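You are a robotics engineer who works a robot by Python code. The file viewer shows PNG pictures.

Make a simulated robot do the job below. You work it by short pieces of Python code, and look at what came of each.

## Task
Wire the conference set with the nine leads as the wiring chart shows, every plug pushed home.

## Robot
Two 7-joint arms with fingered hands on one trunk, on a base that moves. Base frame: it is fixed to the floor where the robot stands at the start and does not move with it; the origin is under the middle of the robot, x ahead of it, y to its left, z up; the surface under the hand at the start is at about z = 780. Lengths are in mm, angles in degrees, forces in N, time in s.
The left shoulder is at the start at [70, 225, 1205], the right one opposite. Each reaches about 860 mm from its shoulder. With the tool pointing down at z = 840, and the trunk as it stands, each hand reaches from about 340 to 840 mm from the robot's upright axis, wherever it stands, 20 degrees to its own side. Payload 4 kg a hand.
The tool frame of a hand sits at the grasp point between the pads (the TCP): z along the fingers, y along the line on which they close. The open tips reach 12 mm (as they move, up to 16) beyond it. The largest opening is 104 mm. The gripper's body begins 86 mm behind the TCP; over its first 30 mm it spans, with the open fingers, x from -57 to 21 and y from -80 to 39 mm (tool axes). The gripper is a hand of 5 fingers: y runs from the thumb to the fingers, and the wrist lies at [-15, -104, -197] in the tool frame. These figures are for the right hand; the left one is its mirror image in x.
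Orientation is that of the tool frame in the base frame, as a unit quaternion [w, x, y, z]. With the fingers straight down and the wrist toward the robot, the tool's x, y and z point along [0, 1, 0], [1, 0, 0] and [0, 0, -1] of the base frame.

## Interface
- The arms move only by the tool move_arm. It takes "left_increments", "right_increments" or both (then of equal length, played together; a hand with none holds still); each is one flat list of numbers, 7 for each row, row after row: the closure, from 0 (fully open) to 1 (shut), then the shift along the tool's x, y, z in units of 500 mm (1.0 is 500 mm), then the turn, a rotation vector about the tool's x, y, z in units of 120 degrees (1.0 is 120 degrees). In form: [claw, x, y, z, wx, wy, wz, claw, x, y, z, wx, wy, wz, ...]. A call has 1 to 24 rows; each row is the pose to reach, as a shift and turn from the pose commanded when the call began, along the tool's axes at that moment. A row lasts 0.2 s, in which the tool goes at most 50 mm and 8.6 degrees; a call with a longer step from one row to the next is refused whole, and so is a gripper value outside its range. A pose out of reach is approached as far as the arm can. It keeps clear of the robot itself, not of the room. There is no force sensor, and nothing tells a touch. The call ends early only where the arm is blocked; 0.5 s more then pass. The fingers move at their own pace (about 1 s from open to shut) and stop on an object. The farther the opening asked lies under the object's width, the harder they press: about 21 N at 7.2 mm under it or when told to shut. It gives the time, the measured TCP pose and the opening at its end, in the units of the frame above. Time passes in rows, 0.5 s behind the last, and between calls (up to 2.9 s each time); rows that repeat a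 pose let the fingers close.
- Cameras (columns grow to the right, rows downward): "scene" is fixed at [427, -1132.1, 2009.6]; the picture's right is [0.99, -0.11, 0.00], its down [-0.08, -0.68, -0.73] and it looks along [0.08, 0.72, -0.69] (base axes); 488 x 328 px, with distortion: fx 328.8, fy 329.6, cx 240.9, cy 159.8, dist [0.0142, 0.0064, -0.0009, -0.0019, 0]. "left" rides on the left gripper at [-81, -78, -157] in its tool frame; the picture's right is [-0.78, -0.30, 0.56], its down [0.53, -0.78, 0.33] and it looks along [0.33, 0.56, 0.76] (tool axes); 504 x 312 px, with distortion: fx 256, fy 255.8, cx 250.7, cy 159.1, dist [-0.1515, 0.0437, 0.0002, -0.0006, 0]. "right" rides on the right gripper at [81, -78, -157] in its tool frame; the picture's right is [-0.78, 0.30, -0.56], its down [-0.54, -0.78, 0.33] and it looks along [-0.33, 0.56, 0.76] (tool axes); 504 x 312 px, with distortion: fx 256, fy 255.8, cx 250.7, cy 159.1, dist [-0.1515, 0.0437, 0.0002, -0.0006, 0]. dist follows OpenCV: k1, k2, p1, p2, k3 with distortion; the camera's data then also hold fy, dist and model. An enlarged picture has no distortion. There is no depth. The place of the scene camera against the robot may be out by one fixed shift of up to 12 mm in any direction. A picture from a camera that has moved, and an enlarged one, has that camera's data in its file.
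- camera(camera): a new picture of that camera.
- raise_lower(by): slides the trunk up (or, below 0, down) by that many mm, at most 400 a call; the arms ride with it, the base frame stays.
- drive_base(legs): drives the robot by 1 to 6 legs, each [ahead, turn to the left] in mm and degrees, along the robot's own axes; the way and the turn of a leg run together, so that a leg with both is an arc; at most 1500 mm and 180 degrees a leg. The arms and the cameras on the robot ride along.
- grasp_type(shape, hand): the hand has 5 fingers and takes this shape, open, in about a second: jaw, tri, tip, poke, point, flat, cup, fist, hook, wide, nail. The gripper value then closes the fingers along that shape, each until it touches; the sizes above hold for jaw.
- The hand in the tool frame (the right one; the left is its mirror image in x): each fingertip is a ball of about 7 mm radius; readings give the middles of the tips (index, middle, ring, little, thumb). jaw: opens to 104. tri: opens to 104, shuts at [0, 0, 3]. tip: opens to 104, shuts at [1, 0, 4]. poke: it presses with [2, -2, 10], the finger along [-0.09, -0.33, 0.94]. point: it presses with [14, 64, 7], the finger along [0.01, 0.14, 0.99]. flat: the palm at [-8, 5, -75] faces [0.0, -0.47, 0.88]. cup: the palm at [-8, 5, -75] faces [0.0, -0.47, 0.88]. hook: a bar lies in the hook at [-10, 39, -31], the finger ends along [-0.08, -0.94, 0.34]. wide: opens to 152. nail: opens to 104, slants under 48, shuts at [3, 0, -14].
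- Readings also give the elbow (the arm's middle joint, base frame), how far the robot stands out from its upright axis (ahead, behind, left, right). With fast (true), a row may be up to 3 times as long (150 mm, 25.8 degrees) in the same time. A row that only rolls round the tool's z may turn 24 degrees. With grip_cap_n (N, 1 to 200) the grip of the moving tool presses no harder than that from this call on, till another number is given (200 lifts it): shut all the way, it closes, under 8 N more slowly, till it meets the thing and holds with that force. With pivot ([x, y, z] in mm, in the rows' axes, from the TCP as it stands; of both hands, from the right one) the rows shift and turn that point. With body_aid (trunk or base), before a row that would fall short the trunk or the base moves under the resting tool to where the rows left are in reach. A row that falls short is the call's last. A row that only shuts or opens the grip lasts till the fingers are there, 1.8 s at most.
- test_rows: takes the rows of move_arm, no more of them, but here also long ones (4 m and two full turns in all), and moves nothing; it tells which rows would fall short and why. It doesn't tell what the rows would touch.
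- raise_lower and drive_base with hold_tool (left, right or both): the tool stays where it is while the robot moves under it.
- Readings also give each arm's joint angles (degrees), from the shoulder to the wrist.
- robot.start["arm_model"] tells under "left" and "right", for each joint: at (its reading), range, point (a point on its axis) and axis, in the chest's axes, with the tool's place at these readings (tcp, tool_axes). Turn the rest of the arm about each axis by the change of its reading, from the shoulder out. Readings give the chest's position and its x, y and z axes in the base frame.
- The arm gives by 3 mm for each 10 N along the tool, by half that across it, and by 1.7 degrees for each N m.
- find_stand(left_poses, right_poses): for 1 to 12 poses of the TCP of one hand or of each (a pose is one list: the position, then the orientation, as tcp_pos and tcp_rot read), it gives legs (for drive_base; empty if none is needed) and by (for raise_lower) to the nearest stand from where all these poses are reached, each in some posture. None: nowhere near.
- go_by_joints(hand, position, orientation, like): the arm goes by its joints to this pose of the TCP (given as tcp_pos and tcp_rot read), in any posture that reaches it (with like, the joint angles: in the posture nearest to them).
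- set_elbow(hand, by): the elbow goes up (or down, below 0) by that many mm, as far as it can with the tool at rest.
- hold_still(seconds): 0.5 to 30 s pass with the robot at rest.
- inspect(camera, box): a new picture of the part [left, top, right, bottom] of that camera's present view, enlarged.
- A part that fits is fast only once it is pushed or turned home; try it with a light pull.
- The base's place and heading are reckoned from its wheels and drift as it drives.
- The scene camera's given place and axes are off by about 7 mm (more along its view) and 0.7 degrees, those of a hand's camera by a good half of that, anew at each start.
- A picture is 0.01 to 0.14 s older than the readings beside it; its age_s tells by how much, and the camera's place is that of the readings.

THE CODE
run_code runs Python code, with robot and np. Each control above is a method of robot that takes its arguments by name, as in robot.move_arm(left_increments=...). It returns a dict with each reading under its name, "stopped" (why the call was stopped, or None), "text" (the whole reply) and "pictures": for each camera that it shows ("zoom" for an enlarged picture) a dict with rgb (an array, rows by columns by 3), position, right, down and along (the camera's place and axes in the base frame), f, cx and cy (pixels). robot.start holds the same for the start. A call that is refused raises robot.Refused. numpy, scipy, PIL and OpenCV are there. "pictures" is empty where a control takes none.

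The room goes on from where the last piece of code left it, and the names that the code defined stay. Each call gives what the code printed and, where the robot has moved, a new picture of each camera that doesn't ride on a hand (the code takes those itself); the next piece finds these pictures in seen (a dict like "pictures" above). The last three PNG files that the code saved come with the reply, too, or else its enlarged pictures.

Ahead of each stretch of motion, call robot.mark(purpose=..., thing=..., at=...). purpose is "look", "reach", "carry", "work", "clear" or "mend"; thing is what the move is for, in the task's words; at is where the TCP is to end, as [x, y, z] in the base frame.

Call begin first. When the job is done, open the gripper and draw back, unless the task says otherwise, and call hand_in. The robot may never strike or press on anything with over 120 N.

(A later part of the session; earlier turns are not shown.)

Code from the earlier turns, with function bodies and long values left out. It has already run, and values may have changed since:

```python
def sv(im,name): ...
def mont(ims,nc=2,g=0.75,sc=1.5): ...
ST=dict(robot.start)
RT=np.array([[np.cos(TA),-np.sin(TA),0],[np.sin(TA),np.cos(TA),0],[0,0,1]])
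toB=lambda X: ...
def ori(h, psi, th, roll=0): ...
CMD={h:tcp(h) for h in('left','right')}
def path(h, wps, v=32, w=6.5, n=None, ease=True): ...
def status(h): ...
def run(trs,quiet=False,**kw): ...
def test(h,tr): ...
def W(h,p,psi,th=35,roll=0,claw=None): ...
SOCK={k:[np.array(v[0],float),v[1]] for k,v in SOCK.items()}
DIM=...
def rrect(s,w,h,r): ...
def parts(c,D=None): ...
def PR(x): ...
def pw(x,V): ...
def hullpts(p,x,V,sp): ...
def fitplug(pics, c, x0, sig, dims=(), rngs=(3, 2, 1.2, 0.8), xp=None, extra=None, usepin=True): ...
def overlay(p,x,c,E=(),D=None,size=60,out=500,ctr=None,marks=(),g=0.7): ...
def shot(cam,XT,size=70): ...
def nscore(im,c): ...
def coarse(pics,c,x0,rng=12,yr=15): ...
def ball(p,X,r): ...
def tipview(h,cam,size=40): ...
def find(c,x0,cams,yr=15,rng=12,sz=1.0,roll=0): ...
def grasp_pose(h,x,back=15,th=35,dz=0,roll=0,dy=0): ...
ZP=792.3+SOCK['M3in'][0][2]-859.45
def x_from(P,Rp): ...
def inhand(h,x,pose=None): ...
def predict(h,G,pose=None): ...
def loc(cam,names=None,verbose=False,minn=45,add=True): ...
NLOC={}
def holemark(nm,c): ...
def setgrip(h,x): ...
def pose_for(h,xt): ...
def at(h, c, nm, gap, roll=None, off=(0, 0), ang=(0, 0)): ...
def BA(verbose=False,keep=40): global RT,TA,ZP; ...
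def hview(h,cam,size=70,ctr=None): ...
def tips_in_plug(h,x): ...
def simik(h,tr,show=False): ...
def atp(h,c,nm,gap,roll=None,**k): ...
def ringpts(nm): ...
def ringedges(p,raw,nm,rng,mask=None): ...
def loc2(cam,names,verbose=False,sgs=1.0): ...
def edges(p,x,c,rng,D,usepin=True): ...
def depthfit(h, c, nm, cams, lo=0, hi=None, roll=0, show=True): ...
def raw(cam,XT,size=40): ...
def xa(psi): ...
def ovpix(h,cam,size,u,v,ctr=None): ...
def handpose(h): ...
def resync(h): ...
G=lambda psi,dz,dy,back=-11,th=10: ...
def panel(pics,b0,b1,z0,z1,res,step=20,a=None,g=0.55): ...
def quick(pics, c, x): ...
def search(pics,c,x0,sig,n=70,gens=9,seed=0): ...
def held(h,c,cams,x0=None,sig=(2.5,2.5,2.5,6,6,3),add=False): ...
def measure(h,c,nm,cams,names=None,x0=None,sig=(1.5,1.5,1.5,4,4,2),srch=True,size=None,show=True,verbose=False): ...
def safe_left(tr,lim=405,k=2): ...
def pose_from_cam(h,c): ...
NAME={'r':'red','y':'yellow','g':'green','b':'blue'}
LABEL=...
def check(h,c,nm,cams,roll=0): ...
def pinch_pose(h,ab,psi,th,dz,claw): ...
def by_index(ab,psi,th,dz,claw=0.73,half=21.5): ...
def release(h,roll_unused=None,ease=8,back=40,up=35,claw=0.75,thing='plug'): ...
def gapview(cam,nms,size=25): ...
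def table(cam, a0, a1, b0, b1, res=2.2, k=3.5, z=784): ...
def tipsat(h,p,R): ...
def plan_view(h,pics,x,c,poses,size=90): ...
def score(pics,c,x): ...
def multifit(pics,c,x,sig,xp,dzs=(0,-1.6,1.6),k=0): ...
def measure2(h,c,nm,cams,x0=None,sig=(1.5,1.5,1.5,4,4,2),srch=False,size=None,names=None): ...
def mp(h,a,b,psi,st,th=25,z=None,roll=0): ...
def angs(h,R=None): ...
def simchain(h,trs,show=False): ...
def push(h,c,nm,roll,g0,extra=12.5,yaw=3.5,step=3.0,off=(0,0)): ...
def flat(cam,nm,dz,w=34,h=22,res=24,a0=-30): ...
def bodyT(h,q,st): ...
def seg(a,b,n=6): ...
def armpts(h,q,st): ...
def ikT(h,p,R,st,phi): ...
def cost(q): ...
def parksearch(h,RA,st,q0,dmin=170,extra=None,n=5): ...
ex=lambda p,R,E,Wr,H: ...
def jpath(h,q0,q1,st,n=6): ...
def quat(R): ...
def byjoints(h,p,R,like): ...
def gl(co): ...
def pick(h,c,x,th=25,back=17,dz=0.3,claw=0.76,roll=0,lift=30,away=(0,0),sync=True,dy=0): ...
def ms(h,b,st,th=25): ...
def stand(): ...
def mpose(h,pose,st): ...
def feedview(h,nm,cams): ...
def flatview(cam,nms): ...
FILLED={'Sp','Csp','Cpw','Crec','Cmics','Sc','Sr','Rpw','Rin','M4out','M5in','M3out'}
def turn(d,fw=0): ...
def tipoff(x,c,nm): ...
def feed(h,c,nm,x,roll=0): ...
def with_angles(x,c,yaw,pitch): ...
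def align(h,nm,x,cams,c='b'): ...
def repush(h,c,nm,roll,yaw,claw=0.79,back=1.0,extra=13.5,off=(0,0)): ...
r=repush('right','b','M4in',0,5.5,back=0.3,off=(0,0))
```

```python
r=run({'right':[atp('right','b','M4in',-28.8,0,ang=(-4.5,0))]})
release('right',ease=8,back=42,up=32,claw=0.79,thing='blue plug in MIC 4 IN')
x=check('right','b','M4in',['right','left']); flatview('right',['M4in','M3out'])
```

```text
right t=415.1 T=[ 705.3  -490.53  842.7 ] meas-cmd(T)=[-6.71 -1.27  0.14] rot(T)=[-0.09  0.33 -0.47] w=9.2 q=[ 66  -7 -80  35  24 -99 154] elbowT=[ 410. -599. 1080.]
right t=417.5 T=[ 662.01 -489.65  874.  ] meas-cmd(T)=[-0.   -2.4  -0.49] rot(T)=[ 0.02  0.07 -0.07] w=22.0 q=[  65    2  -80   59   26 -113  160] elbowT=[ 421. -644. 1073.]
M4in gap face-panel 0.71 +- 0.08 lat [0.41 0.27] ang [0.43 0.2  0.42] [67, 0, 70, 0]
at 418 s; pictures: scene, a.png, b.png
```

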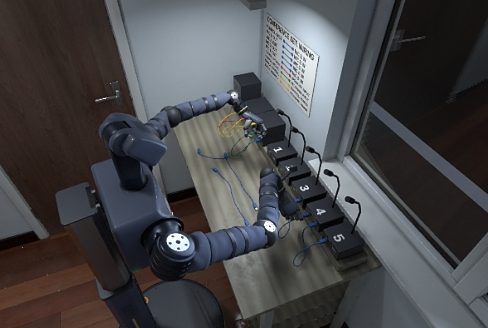

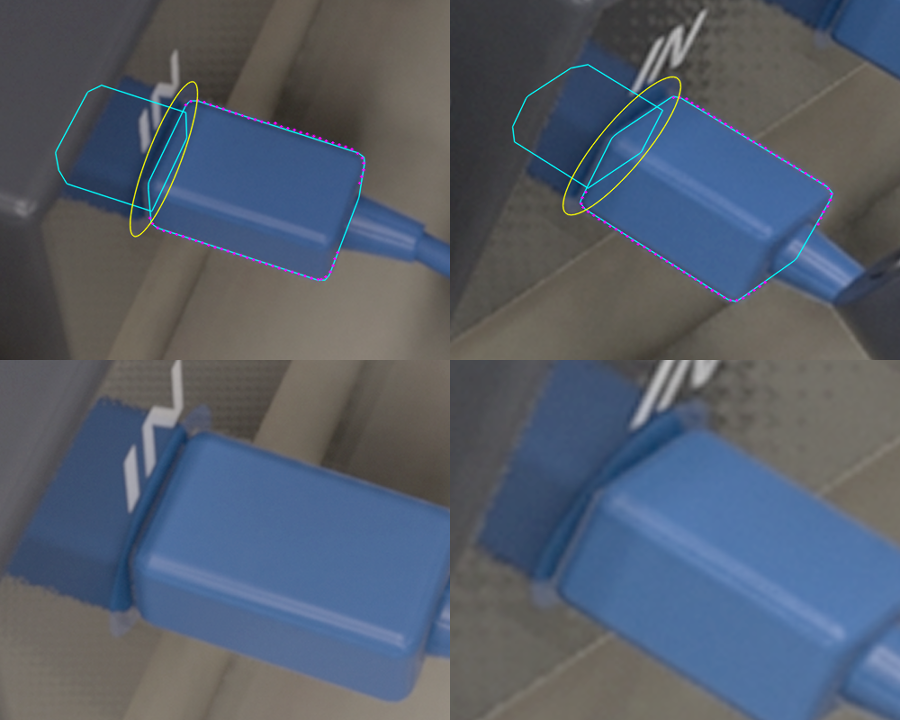

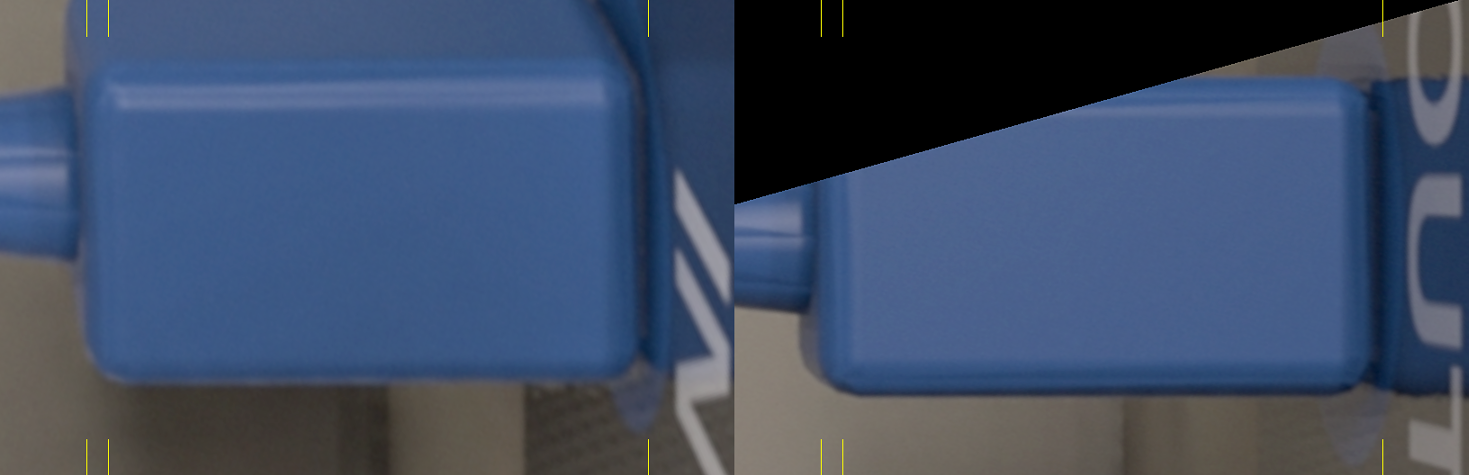

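```python
loc('left',add=False); loc('scene',add=False)
xB,ims=find('b',[534,-330,ZP,-92],['left'],yr=8,rng=6); xB[4:]=0
pg,Rg=grasp_pose('left',xB,17.5,26)
trL=path('left',[(pg+toB([18,60,120]),RT@ori('left',-97,29,0),.76),(pg+[0,0,26],Rg,.76)],n=14); oL=simik('left',trL)
trR=path('right',[W('right',[615,-530,935],30,27,0,.76),W('right',[540,-720,985],100,33,0,.76)],v=42,w=7.8); o=simik('right',trR)
st=stand(); print(min(round(np.linalg.norm(armpts('left',oL[min(i,len(oL)-1),:7],st)[:,None]-armpts('right',o[min(i,len(o)-1),:7],st)[None],axis=2).min()) for i in range(max(len(o),len(oL)))))
robot.mark(purpose='reach',thing='blue lead for MIC 2 OUT, first plug',at=[float(v) for v in pg])
r=test('left',trL); r2=test('right',trR)
if 'every row' in r['text'] and 'every row' in r2['text']:
    run({'left':trL,'right':trR})
    for cam in['left','right','scene']: loc(cam,add=False)
    xB,ims=find('b',xB[:4],['left','scene','right'],yr=5,rng=3); sv(mont(ims,3,1,1),'a.png'); print(NLOC)
```

```text
plug [ 533.49 -328.38  787.23  -90.54   -2.49    1.14] +- [0.06 0.63 0.92 0.19 0.66 0.49] [69, 33]
left q min [ 55.  46. -90.  57.  39. -68. -19.] max [ 75.  57. -71. 101. 122. -30.  71.] elbow b max 31 z min 1069 end [  55.   46.  -86.   99.   39.  -33.   71.  220.   -8. 1069.]
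right q min [  67.    4. -105.   65.   30. -113.   31.] max [ 92.  88. -84. 128.  97. -31. 162.] elbow b max -661 z min 1083 end [   92.    88.  -104.   116.    97.   -32.    31.   205. -1025.  1205.]
273
every row is in reach
left fingertips at the last pose, as now bent (base frame): [[615.0, -169.0, 814.0], [586.0, -149.0, 839.0], [578.0, -132.0, 840.0], [573.0, -120.0, 840.0], [576.0, -176.0, 815.0]]
every row is in reach
right fingertips at the last pose, as now bent (base frame): [[719.0, -566.0, 997.0], [709.0, -600.0, 1019.0], [714.0, -618.0, 1017.0], [718.0, -630.0, 1016.0], [684.0, -582.0, 998.0]]
left t=421.3 T=[ 535.72 -316.44  800.3 ] meas-cmd(T)=[ 2.31 -0.77  0.29] rot(T)=[-0.05 -0.15  0.23] w=24.8 q=[ 54  46 -85  99  39 -33  71] elbowT=[ 218.   -8. 1068.]
right t=421.3 T=[ 539.84 -722.59  983.1 ] meas-cmd(T)=[-0.16 -2.59 -1.9 ] rot(T)=[ 0.02 -0.04 -0.11] w=24.9 q=[ 69  88 -81 116  96 -32  31] elbowT=[  202. -1024.  1199.]
plug [ 533.63 -328.68  787.44  -90.23    0.56   -2.36] +- [0.06 0.07 0.12 0.21 0.41 0.72] [46, 40, 59, 32, 61, 25]
{'right': 9, 'left': 4, 'scene': 19}
at 421 s; pictures: scene, a.png
```

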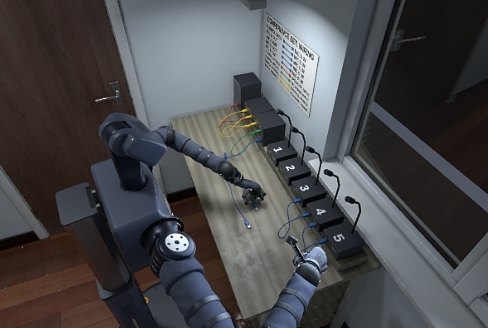

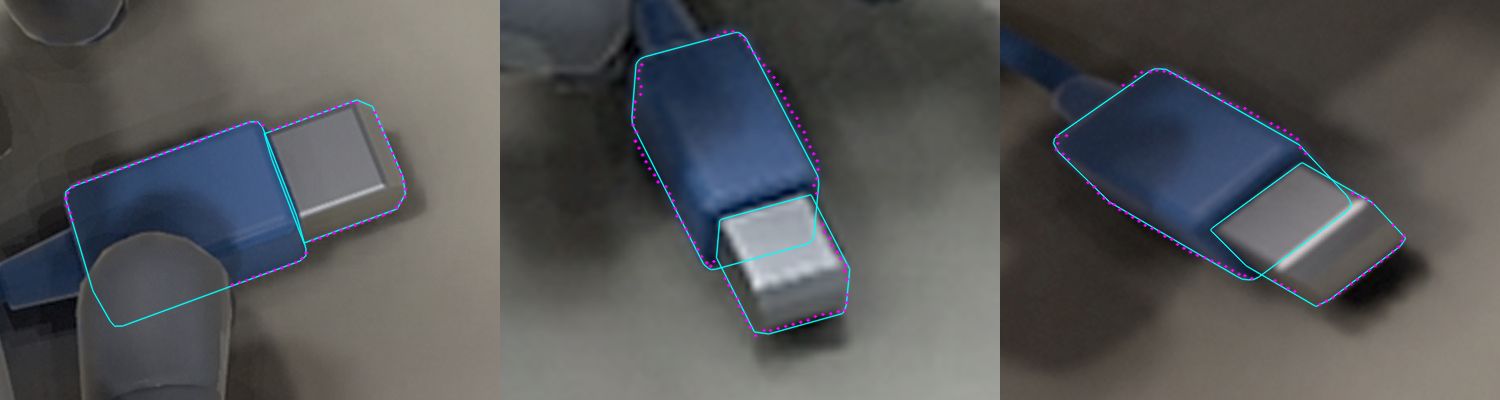

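```python
xB[4:]=0
pick('left','b',xB,th=26,back=17,dz=0.3,lift=28,away=(0,-10))
x,ims=held('left','b',['left','right','scene']); sv(mont(ims,3,1,1),'c.png'); x[4]*=.6; x[5]*=.6; setgrip('left',x)
g=atp('left','b','M2out',12,0); print(angs('left',g[1]))
tr=path('left',[W('left',[535,-412,822],-86,27,0)]); c0=CMD['left']; CMD['left']=tr[-1][:2]
tr+=path('left',[W('left',[590,-335,858],-48,27,0),W('left',[648,-274,845],-10,26,0),g]); CMD['left']=c0; o=simik('left',tr)
r=test('left',tr+[atp('left','b','M2out',-26,0,ang=(5,0))])
robot.mark(purpose='carry',thing='blue lead plug to MIC 2 OUT',at=[float(v) for v in atp('left','b','M2out',2,0)[0]])
if 'every row' in r['text'] and ST['left_gripper_width']>5:
    run({'left':tr})
    x=measure2('left','b','M2out',['left','right','scene'],srch=True,sig=(2,2,2,5,4,2))
```

```text
left q min [ 52.  44. -85.  96.  37. -32.  71.] max [ 53.  45. -85.  98.  38. -30.  71.] elbow b max -11 z min 1054 end [  52.   44.  -85.   96.   37.  -30.   71.  218.  -16. 1054.]
left t=422.9 T=[ 533.3  -315.83  773.8 ] meas-cmd(T)=[-0.18  0.63 -0.51] rot(T)=[ 0.12  0.41 -0.13] w=14.7 q=[ 52  44 -85  96  37 -31  70] elbowT=[ 217.  -16. 1054.]
[-3.3, 12.9, -13.7] [-2.4, -14.9, -14.6]
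left t=424.2 T=[ 531.83 -326.6   802.1 ] meas-cmd(T)=[-1.65 -0.14 -0.21] rot(T)=[ 0.12  0.41 -0.13] w=10.5 q=[ 53  45 -84 100  38 -35  71] elbowT=[ 222.  -13. 1063.]
plug [ 531.06 -339.37  815.71  -90.31    1.74   -3.69] +- [0.06 0.06 0.11 0.24 0.36 0.98] [48, 42, 52, 32, 48, 33] moved [-2.57 -0.69  0.77 -0.08  1.74 -3.69]
tips in plug [-15.61  12.6    1.98 -17.29 -13.41   1.51]
[ 0.1 25.   2.2]
left q min [ 48.   7. -83.  62.   4. -97.  73.] max [ 55.  43. -64. 105.  36. -36. 133.] elbow b max -18 z min 1008 end [  55.    7.  -64.   62.    4.  -97.  133.  323. -196. 1025.]
every row is in reach
left fingertips at the last pose, as now bent (base frame): [[749.0, -73.0, 855.0], [727.0, -98.0, 889.0], [710.0, -107.0, 888.0], [699.0, -112.0, 888.0], [755.0, -99.0, 856.0]]
left t=428.8 T=[ 673.72 -264.2   841.4 ] meas-cmd(T)=[-0.16 -1.2  -0.09] rot(T)=[-0.02  0.14 -0.06] w=10.4 q=[ 54   7 -64  62   4 -97 133] elbowT=[ 322. -195. 1026.]
starts [(141, np.float64(853.8)), (141, np.float64(853.7)), (145, np.float64(854.0))]
all: plug [ 685.38 -265.93  853.97   -3.72    0.23    0.91] +- [0.06 0.1  0.13] tip [-13.69  -0.93  -0.53] edges [50, 42, 15, 22, 10, 37] rings [5, 5, 7] moved [-1.66 -0.07 -0.58 -3.72  0.23  0.91]
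  tips in plug [-15.08  12.15   2.19 -15.86 -13.37   2.37]
at 429 s; pictures: scene, c.png, a.png
```

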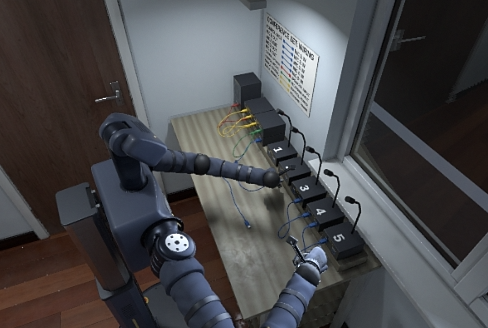

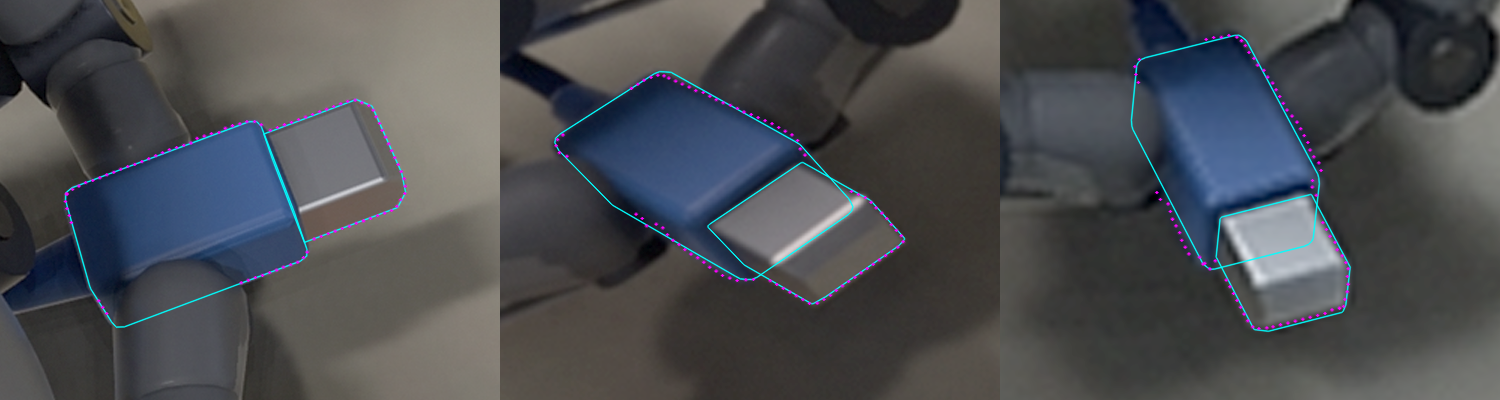

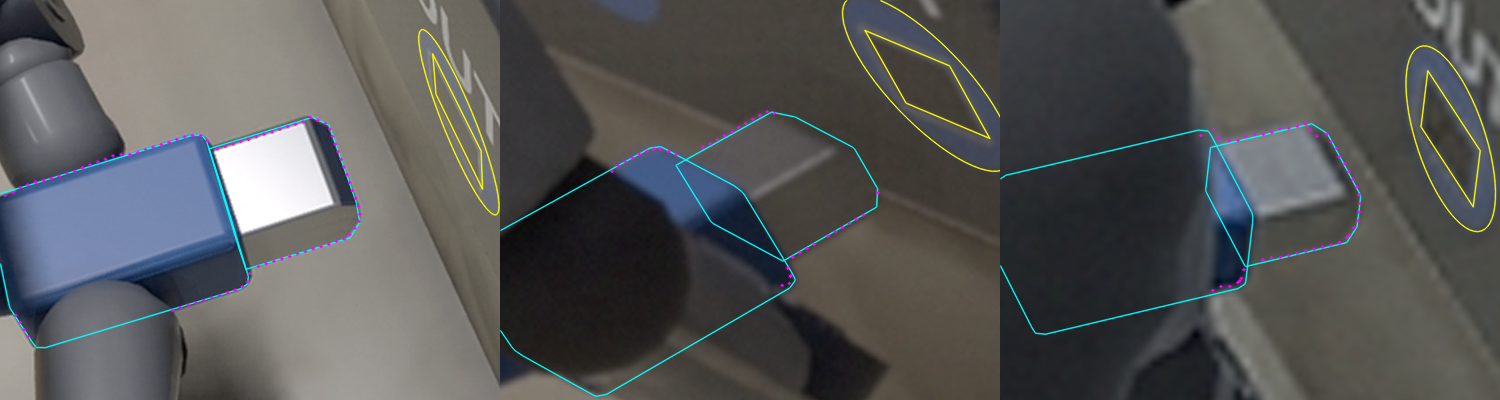

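```python
import inspect as _insp
status()
print(x)
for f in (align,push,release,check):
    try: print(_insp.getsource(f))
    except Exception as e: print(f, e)
```

```text
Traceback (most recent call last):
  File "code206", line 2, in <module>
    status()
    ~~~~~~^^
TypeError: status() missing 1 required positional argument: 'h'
at 429 s; pictures: none, as the robot has not moved
```

```python
print(x)
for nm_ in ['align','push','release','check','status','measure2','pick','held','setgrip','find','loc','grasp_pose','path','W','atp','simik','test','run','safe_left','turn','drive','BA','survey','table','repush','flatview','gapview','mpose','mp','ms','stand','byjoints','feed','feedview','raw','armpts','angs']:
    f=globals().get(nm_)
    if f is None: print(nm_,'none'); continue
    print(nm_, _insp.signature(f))
status('left');status('right')
print(SOCK.keys()); print(FILLED)
```

```text
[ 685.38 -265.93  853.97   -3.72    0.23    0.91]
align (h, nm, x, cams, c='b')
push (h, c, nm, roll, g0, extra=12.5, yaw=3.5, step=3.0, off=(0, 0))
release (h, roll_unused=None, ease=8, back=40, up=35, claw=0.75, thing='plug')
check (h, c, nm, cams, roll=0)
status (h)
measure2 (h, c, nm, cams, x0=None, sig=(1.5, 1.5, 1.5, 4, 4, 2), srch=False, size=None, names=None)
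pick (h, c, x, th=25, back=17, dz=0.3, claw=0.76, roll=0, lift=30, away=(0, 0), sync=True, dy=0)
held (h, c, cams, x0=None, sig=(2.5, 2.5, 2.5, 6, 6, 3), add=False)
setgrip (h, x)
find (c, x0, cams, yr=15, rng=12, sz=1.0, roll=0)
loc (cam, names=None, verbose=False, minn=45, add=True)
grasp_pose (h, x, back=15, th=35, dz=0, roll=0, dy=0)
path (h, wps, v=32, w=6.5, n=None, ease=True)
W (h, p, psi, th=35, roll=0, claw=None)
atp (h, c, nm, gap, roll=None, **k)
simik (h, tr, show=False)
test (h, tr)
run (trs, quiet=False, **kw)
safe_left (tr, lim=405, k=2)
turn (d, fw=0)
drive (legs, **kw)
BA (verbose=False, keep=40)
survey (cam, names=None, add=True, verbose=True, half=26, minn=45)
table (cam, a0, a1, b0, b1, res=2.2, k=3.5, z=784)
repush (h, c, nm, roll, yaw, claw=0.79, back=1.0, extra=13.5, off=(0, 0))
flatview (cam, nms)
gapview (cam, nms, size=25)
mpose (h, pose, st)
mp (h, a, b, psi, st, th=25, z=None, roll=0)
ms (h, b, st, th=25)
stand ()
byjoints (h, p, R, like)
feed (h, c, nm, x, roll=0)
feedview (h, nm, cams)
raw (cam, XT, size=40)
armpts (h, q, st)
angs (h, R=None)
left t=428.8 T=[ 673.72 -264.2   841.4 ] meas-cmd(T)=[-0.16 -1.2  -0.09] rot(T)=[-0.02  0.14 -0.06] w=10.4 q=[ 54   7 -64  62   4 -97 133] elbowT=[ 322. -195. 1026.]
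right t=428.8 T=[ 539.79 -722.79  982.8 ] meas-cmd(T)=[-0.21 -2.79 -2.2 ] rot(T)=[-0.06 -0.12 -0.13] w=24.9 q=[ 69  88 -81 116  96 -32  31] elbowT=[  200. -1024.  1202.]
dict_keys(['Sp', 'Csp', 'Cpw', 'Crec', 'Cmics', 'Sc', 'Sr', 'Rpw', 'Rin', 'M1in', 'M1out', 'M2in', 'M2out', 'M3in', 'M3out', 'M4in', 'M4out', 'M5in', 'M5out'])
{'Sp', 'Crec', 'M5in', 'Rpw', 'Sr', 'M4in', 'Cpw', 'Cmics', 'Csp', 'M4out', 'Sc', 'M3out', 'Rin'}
at 429 s; pictures: none, as the robot has not moved
```

```python
x=align('left','M2out',x,['left','right','scene'])
print(x)
```

```text
left t=429.6 T=[ 684.73 -263.88  840.  ] meas-cmd(T)=[-0.39 -0.05 -2.09] rot(T)=[ 0.09  0.35 -0.1 ] w=10.4 q=[ 56   3 -62  54   4 -96 134] elbowT=[ 333. -217. 1036.]
starts [(129, np.float64(853.9)), (129, np.float64(853.7)), (129, np.float64(854.7))]
all: plug [ 696.99 -265.77  853.69    1.19   -2.81   -0.16] +- [0.06 0.1  0.16] tip [-2.07  0.37 -1.52] edges [48, 42, 11, 26, 0, 22] rings [2, 4, 7] moved [ 0.15  0.09 -0.86  1.19 -2.81 -0.16]
  tips in plug [-15.23  13.49   0.42 -16.56 -12.     0.29]
NOT FED
[ 696.99 -265.77  853.69    1.19   -2.81   -0.16]
at 430 s; pictures: scene, a.png
```

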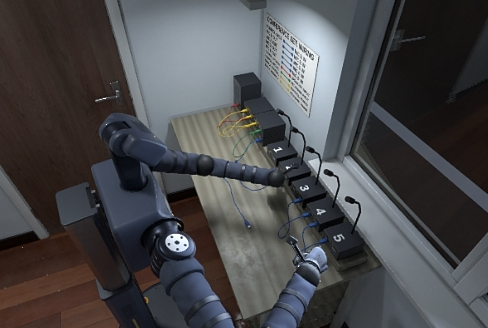

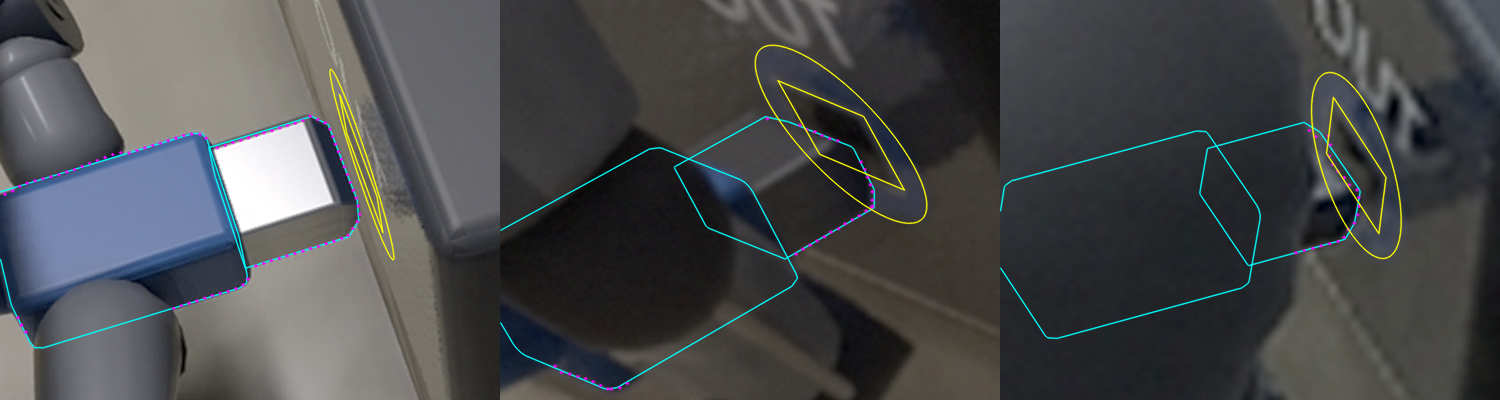

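```python
x=align('left','M2out',x,['left','right','scene'])
print(x)
```

```text
left t=430.3 T=[ 684.71 -263.56  840.2 ] meas-cmd(T)=[-0.9   0.09 -2.19] rot(T)=[-0.11  0.27 -0.32] w=10.4 q=[ 55   5 -63  58   3 -95 136] elbowT=[ 328. -206. 1025.]
starts [(151, np.float64(855.0)), (152, np.float64(854.8)), (151, np.float64(855.3))]
all: plug [ 696.19 -265.92  854.83    1.62   -3.7     0.6 ] +- [0.07 0.1  0.15] tip [-2.89  0.32 -0.59] edges [47, 42, 13, 31, 8, 36] rings [4, 5, 7] moved [-0.65 -0.06  0.28  1.62 -3.7   0.6 ]
  tips in plug [-14.73  14.16  -1.11 -16.87 -11.28  -0.99]
NOT FED
[ 696.19 -265.92  854.83    1.62   -3.7     0.6 ]
at 430 s; pictures: scene, a.png
```

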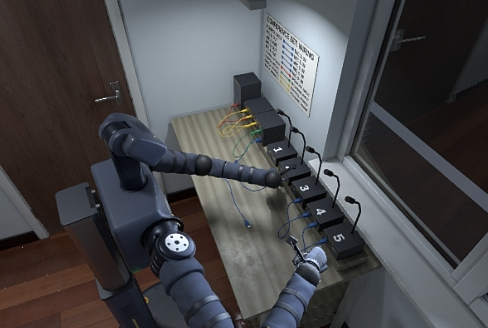

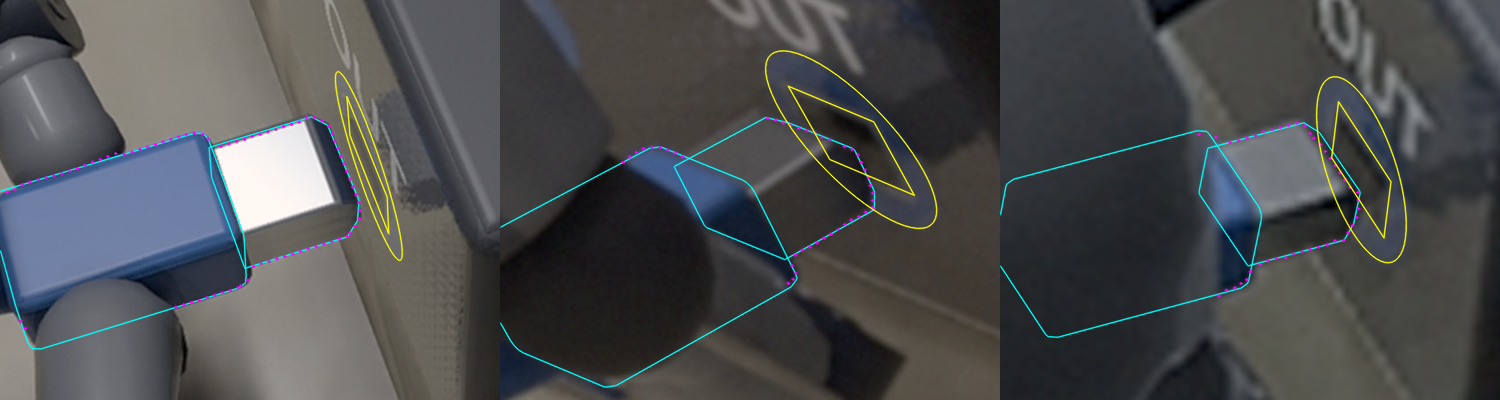

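```python
print(angs('left'))
for cams in (['left'],['left','right'],['left','right','scene']):
    xx=measure2('left','b','M2out',cams,sig=(2,2,2,6,6,2))
    print(cams,xx)
c=np.array([SOCK['M2out'][0]-22,SOCK['M2out'][1],SOCK['M2out'][2]]) if hasattr(SOCK['M2out'],'__len__') else None
print(SOCK['M2out'])
```

```text
[ 2.7 27.5  1.6]
starts [(82, np.float64(854.4)), (82, np.float64(854.4)), (82, np.float64(854.3))]
all: plug [ 696.35 -265.65  854.33   -0.43    0.21   -0.21] +- [0.08 0.3  0.59] tip [-2.7   0.11 -0.16] edges [48, 42] rings [4] moved [-0.5   0.21 -0.21 -0.43  0.21 -0.21]
  tips in plug [-15.41  13.36   0.59 -16.65 -12.14   0.49]
['left'] [ 696.35 -265.65  854.33   -0.43    0.21   -0.21]
starts [(120, np.float64(855.2)), (122, np.float64(854.9)), (120, np.float64(855.4))]
all: plug [ 696.2  -265.98  854.93    1.27   -3.08    0.78] +- [0.07 0.1  0.16] tip [-2.87  0.17 -0.34] edges [47, 42, 13, 31] rings [4, 5] moved [-0.65 -0.12  0.38  1.27 -3.08  0.78]
  tips in plug [-14.83  14.13  -1.1  -16.82 -11.32  -0.87]
['left', 'right'] [ 696.2  -265.98  854.93    1.27   -3.08    0.78]
starts [(150, np.float64(855.2)), (150, np.float64(854.9)), (149, np.float64(855.3))]
all: plug [ 696.22 -266.08  855.17    0.06   -0.66    1.3 ] +- [0.07 0.1  0.15] tip [-2.82 -0.2   0.47] edges [47, 42, 13, 30, 10, 37] rings [4, 5, 7] moved [-0.62 -0.22  0.63  0.06 -0.66  1.3 ]
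  tips in plug [-15.17  13.9   -0.84 -16.62 -11.58  -0.29]
['left', 'right', 'scene'] [ 696.22 -266.08  855.17    0.06   -0.66    1.3 ]
Traceback (most recent call last):
  File "code210", line 5, in <module>
    c=np.array([SOCK['M2out'][0]-22,SOCK['M2out'][1],SOCK['M2out'][2]]) if hasattr(SOCK['M2out'],'__len__') else None
                                                     ~~~~~~~~~~~~~^^^
IndexError: list index out of range
at 430 s; pictures: a.png
```

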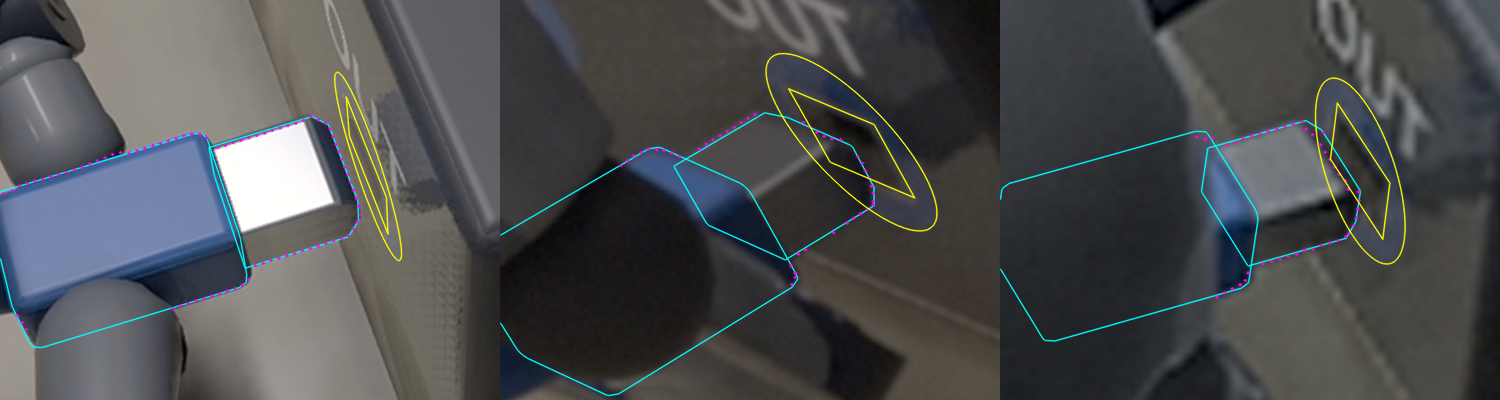

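```python
x=np.array([696.2,-266.0,854.95,0.7,-1.5,0.7])
robot.mark(purpose='work',thing='blue plug into MIC 2 OUT',at=[float(v) for v in toB(np.array([694,-264,840.]))])
feed('left','b','M2out',x,0)
feedview('left','M2out',['left','right','scene'])
```

```text
left t=431.5 T=[ 693.46 -264.01  840.9 ] meas-cmd(T)=[-2.35 -0.53 -0.8 ] rot(T)=[ 0.38  0.12 -0.18] w=10.8 q=[ 55   4 -63  56   2 -92 136] elbowT=[ 329. -209. 1029.]
at 432 s; pictures: scene, b.png
```

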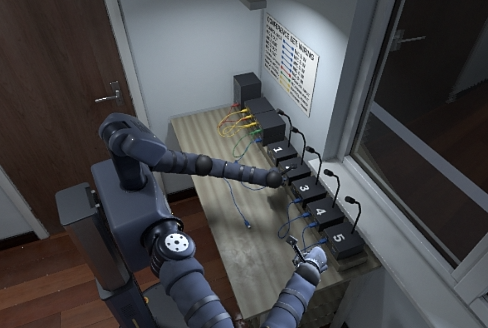

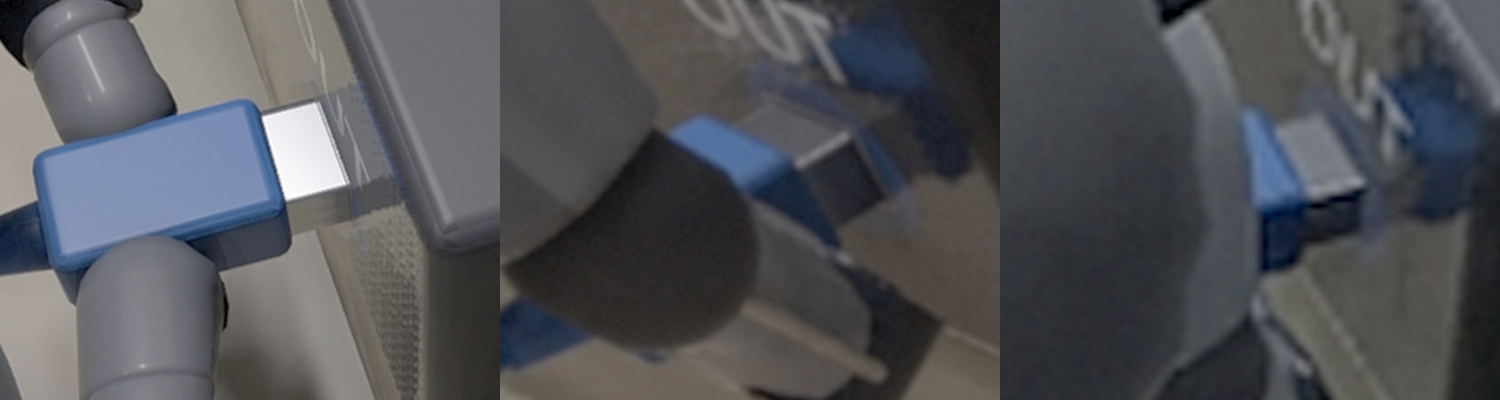

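```python
xx=measure2('left','b','M2out',['left','right','scene'],sig=(3,2,2,5,4,2),srch=False)
print(xx)
```

```text
starts [(93, np.float64(854.9)), (91, np.float64(854.9)), (90, np.float64(854.9))]
all: plug [ 705.25 -265.61  854.88   -2.38   -0.89    1.01] +- [0.1  0.12 0.16] tip [ 6.19 -0.3   0.12] edges [46, 13, 14, 10, 12, 10] rings [4, 4, 7] moved [-0.8   0.25  0.33 -2.38 -0.89  1.01]
  tips in plug [-16.84  11.71  -0.72 -16.91 -13.18   0.43]
[ 705.25 -265.61  854.88   -2.38   -0.89    1.01]
at 432 s; pictures: a.png
```

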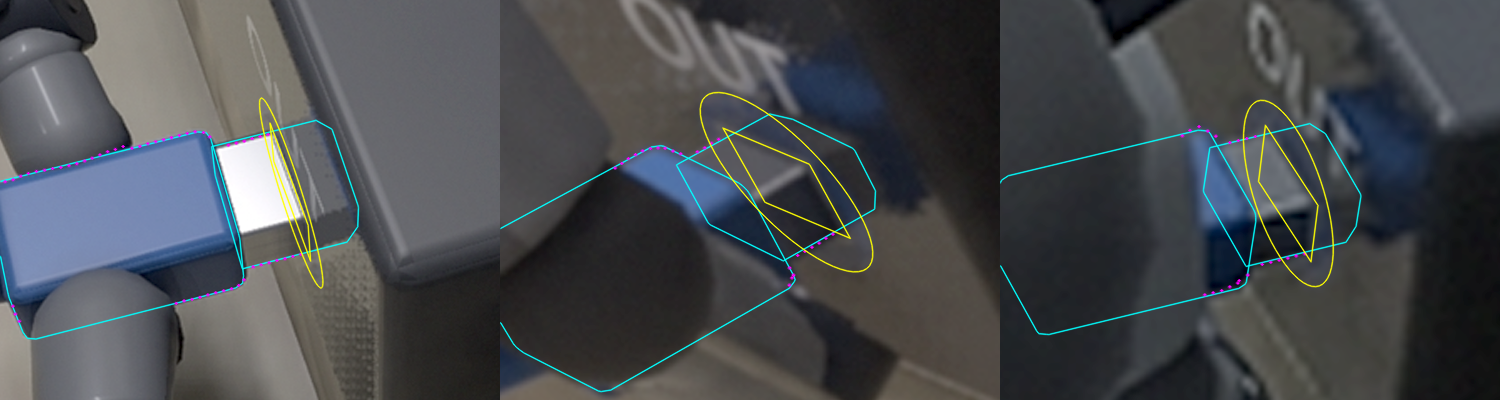

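```python
push('left','b','M2out',0,-7,extra=12.5,yaw=5)
check('left','b','M2out',['left','right'])
```

```text
left t=433.6 T=[ 706.39 -264.68  840.6 ] meas-cmd(T)=[-8.15 -0.3  -1.1 ] rot(T)=[ 0.16  0.26 -0.09] w=10.1 q=[ 59  -1 -64  44   4 -91 140] elbowT=[ 344. -239. 1046.]
M2out gap face-panel 0.56 +- 0.09 lat [0.1  0.45] ang [0.5  0.25 0.48] [49, 0, 19, 0]
at 434 s; pictures: scene, a.png
```

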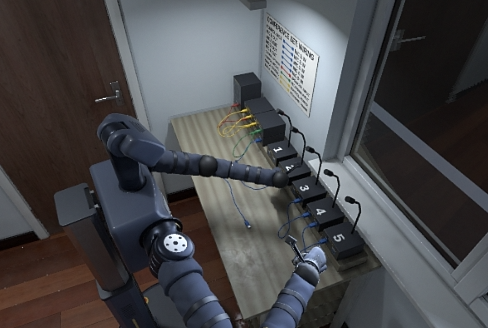

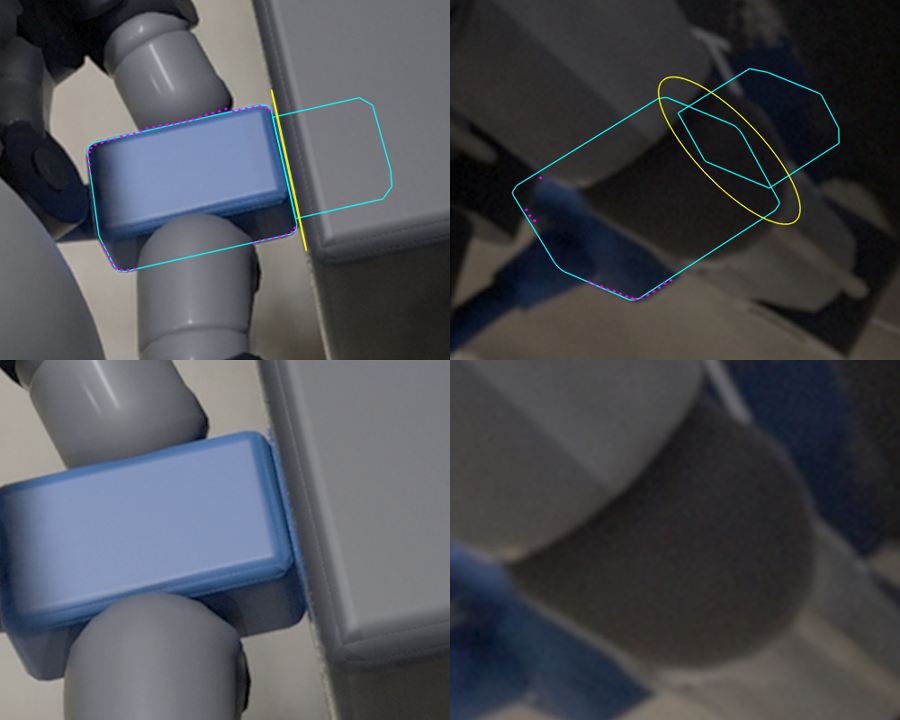

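```python
release('left',ease=8,back=40,up=32,claw=0.76,thing='blue plug in MIC 2 OUT')
check('left','b','M2out',['left','right'])
flatview('left',['M2out'])
FILLED.add('M2out')
```

```text
left t=436.2 T=[ 665.32 -268.07  872.6 ] meas-cmd(T)=[-1.22 -0.93 -0.98] rot(T)=[ 0.22  0.4  -0.32] w=25.4 q=[  56    7  -64   66    5 -104  141] elbowT=[ 329. -193. 1032.]
M2out gap face-panel 0.57 +- 0.08 lat [-0.02  0.47] ang [0.28 0.05 0.43] [67, 0, 60, 0]
at 436 s; pictures: scene, a.png, b.png
```

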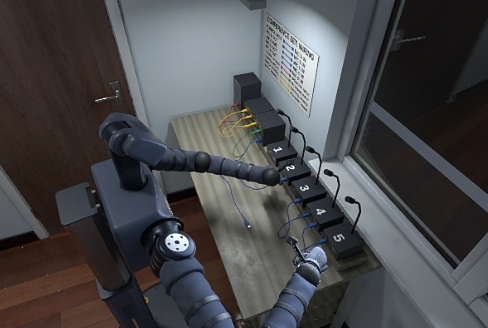

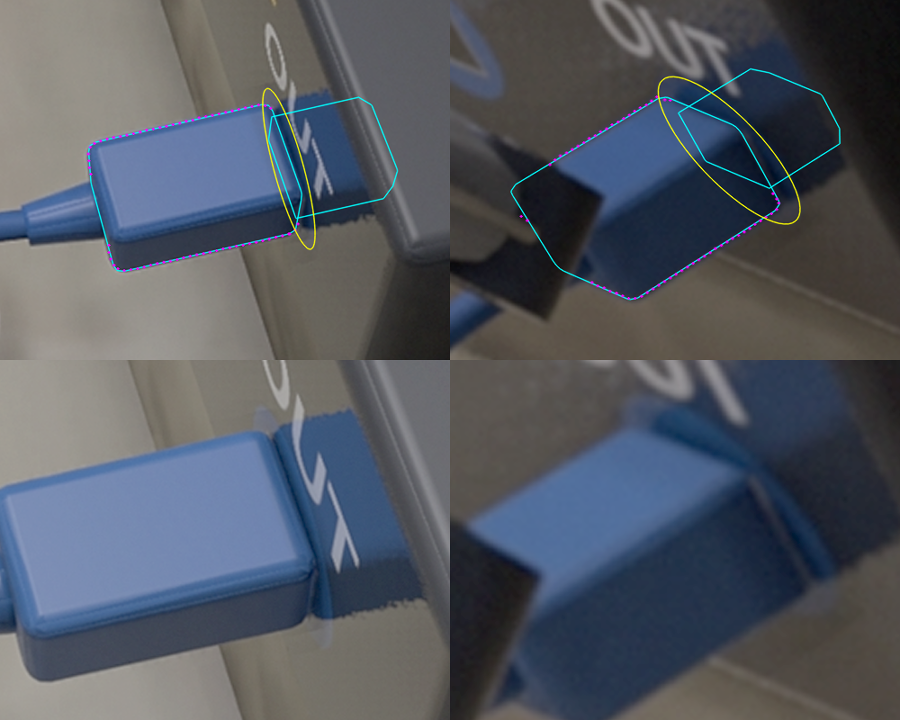

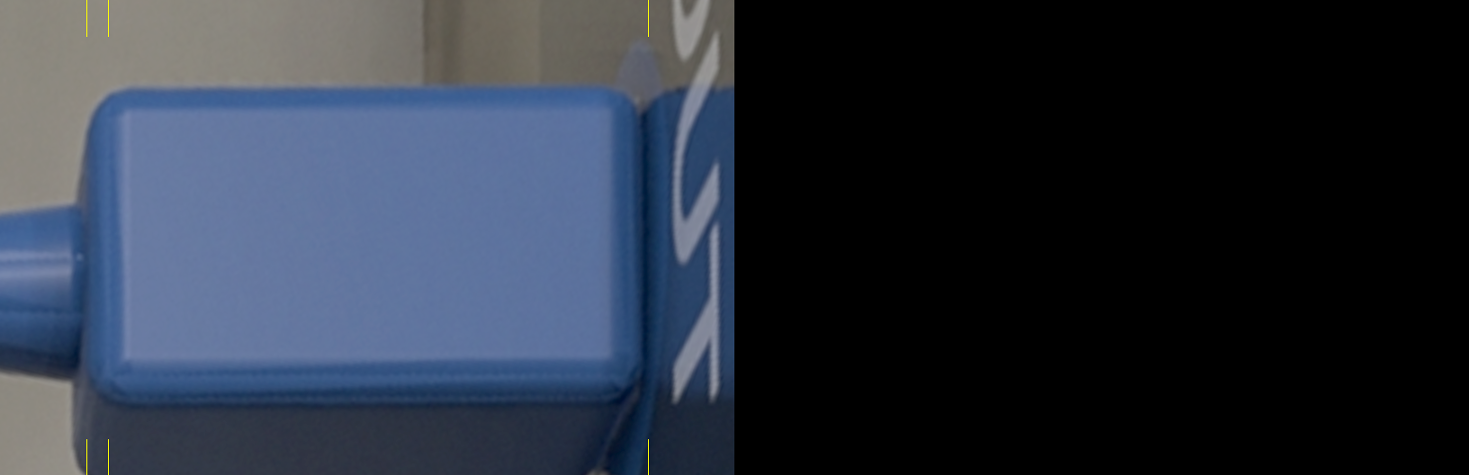

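```python
table('scene',250,760,-560,330,res=1.1,k=6)
print(stand())
```

```text
(np.float64(20.643055371436486), np.float64(-493.004578340741), np.float64(8.820108255469222), np.float64(1209.0))
at 436 s; pictures: 5332_zoom.png, 5333_zoom.png, 5334_zoom.png
```

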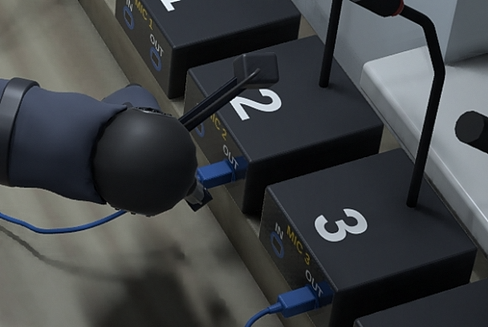

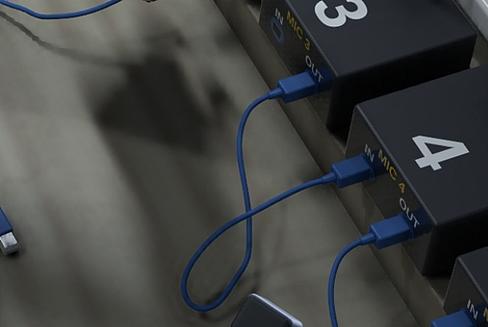

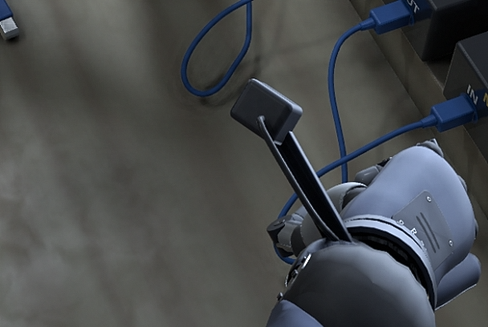

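```python
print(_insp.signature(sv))
im=table('scene',250,760,-560,330,res=1.5,k=6)
print(type(im), getattr(im,'shape',None))
sv(im,'a.png')
```

```text
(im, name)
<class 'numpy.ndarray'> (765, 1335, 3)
at 436 s; pictures: a.png
```

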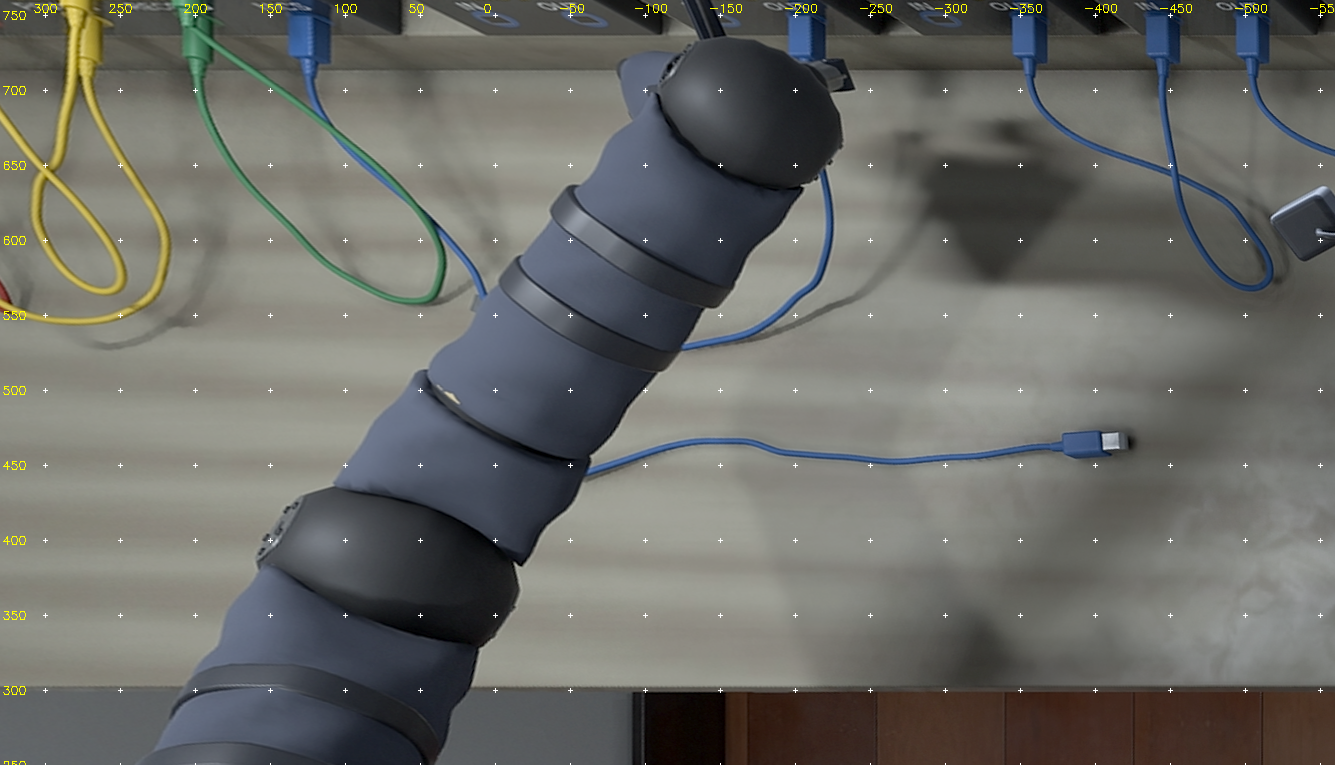

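```python
st=stand()
for bb in (-170,-140,-110,-80):
    print('base',bb)
    for hd in (-22,-15,-8,0,8,15,22):
        s=(24,bb,hd,1209)
        print('  hd',hd,'B3L',np.round(mp('right',520,-50,90,s),1),'M3in',np.round(ms('right',-350,s),1),'| B4R',np.round(mp('left',464,-392,-88,s),1),'M1out',np.round(ms('left',-126,s),1),'| B4L',np.round(mp('right',433,-22,107,s),1),'M2in',np.round(ms('right',-210,s),1),'| B5L',np.round(mp('right',387,150,80,s),1),'M1in',np.round(ms('right',-70,s),1))
```

```text
base -170
Traceback (most recent call last):
  File "code217", line 6, in <module>
    print('  hd',hd,'B3L',np.round(mp('right',520,-50,90,s),1),'M3in',np.round(ms('right',-350,s),1),'| B4R',np.round(mp('left',464,-392,-88,s),1),'M1out',np.round(ms('left',-126,s),1),'| B4L',np.round(mp('right',433,-22,107,s),1),'M2in',np.round(ms('right',-210,s),1),'| B5L',np.round(mp('right',387,150,80,s),1),'M1in',np.round(ms('right',-70,s),1))
                                                                      ~~~~~~~~^^^^^^^^^^^^^^^^^^^^^^
TypeError: unsupported operand type(s) for *: 'NoneType' and 'float'
at 436 s; pictures: none, as the robot has not moved
```

```python
def fm(r):
    if r is None: return '  --'
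    if isinstance(r,(tuple,list)): r=r[0]
    if r is None: return '  --'
    try: return '%4.0f'%r
    except Exception: return str(r)
print(mp('right',520,-50,90,(24,-110,0,1209)))
for bb in (-170,-140,-110,-80):
    print('base',bb)
    for hd in (-22,-15,-8,0,8,15,22):
        s=(24,bb,hd,1209)
        print('  hd %3d'%hd,'B3L',fm(mp('right',520,-50,90,s)),'M3in',fm(ms('right',-350,s)),'| B4R',fm(mp('left',464,-392,-88,s)),'M1out',fm(ms('left',-126,s)),'| B4L',fm(mp('right',433,-22,107,s)),'M2in',fm(ms('right',-210,s)),'| B5L',fm(mp('right',387,150,80,s)),'M1in',fm(ms('right',-70,s)))
```

```text
44
base -170
  hd -22 B3L    9 M3in   -- | B4R   38 M1out    3 | B4L   14 M2in   -- | B5L   -- M1in   --
  hd -15 B3L   17 M3in   -- | B4R   32 M1out    6 | B4L   21 M2in   -- | B5L   -- M1in   --
  hd  -8 B3L   25 M3in   15 | B4R   25 M1out   10 | B4L   27 M2in   -- | B5L   -- M1in   --
  hd   0 B3L   34 M3in   16 | B4R   17 M1out   -- | B4L   35 M2in   -- | B5L   -- M1in   --
  hd   8 B3L   43 M3in   13 | B4R    9 M1out   -- | B4L   40 M2in   10 | B5L    3 M1in   --
  hd  15 B3L   42 M3in   10 | B4R    3 M1out   -- | B4L   35 M2in    6 | B5L   10 M1in   --
  hd  22 B3L   37 M3in    9 | B4R   -- M1out   -- | B4L   30 M2in    3 | B5L   17 M1in    6
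base -140
  hd -22 B3L   14 M3in   -- | B4R   35 M1out    3 | B4L   19 M2in   -- | B5L   -- M1in   --
  hd -15 B3L   22 M3in   -- | B4R   27 M1out    6 | B4L   26 M2in   -- | B5L   -- M1in   --
  hd  -8 B3L   30 M3in   18 | B4R   20 M1out   10 | B4L   32 M2in   -- | B5L   -- M1in   --
  hd   0 B3L   39 M3in   17 | B4R   12 M1out   -- | B4L   40 M2in   11 | B5L    3 M1in   --
  hd   8 B3L   44 M3in   14 | B4R    4 M1out   -- | B4L   36 M2in   10 | B5L    9 M1in   --
  hd  15 B3L   39 M3in   12 | B4R   -- M1out   -- | B4L   31 M2in    7 | B5L   15 M1in   --
  hd  22 B3L   34 M3in   11 | B4R   -- M1out   -- | B4L   27 M2in    4 | B5L   22 M1in    5
base -110
  hd -22 B3L   19 M3in   -- | B4R   30 M1out    3 | B4L   24 M2in   -- | B5L   -- M1in   --
  hd -15 B3L   27 M3in    7 | B4R   22 M1out    7 | B4L   30 M2in   -- | B5L   -- M1in   --
  hd  -8 B3L   35 M3in   21 | B4R   14 M1out    2 | B4L   37 M2in   -- | B5L    2 M1in   --
  hd   0 B3L   44 M3in   19 | B4R    6 M1out   -- | B4L   38 M2in   15 | B5L    8 M1in   --
  hd   8 B3L   41 M3in   16 | B4R   -- M1out   -- | B4L   33 M2in   11 | B5L   15 M1in   --
  hd  15 B3L   36 M3in   15 | B4R   -- M1out   -- | B4L   28 M2in    8 | B5L   20 M1in    8
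  hd  22 B3L   31 M3in   14 | B4R   -- M1out   -- | B4L   24 M2in    6 | B5L   24 M1in    4
base -80
  hd -22 B3L   24 M3in   -- | B4R   24 M1out    4 | B4L   28 M2in   -- | B5L   -- M1in   --
  hd -15 B3L   31 M3in   10 | B4R   16 M1out    8 | B4L   35 M2in   -- | B5L    3 M1in   --
  hd  -8 B3L   39 M3in   22 | B4R    9 M1out   -- | B4L   41 M2in    4 | B5L    8 M1in   --
  hd   0 B3L   44 M3in   21 | B4R   -- M1out   -- | B4L   35 M2in   15 | B5L   13 M1in   --
  hd   8 B3L   38 M3in   19 | B4R   -- M1out   -- | B4L   30 M2in   11 | B5L   20 M1in    7
  hd  15 B3L   33 M3in   17 | B4R   -- M1out   -- | B4L   25 M2in    9 | B5L   25 M1in    7
  hd  22 B3L   28 M3in   17 | B4R   -- M1out   -- | B4L   21 M2in    7 | B5L   26 M1in    3
at 436 s; pictures: none, as the robot has not moved
```

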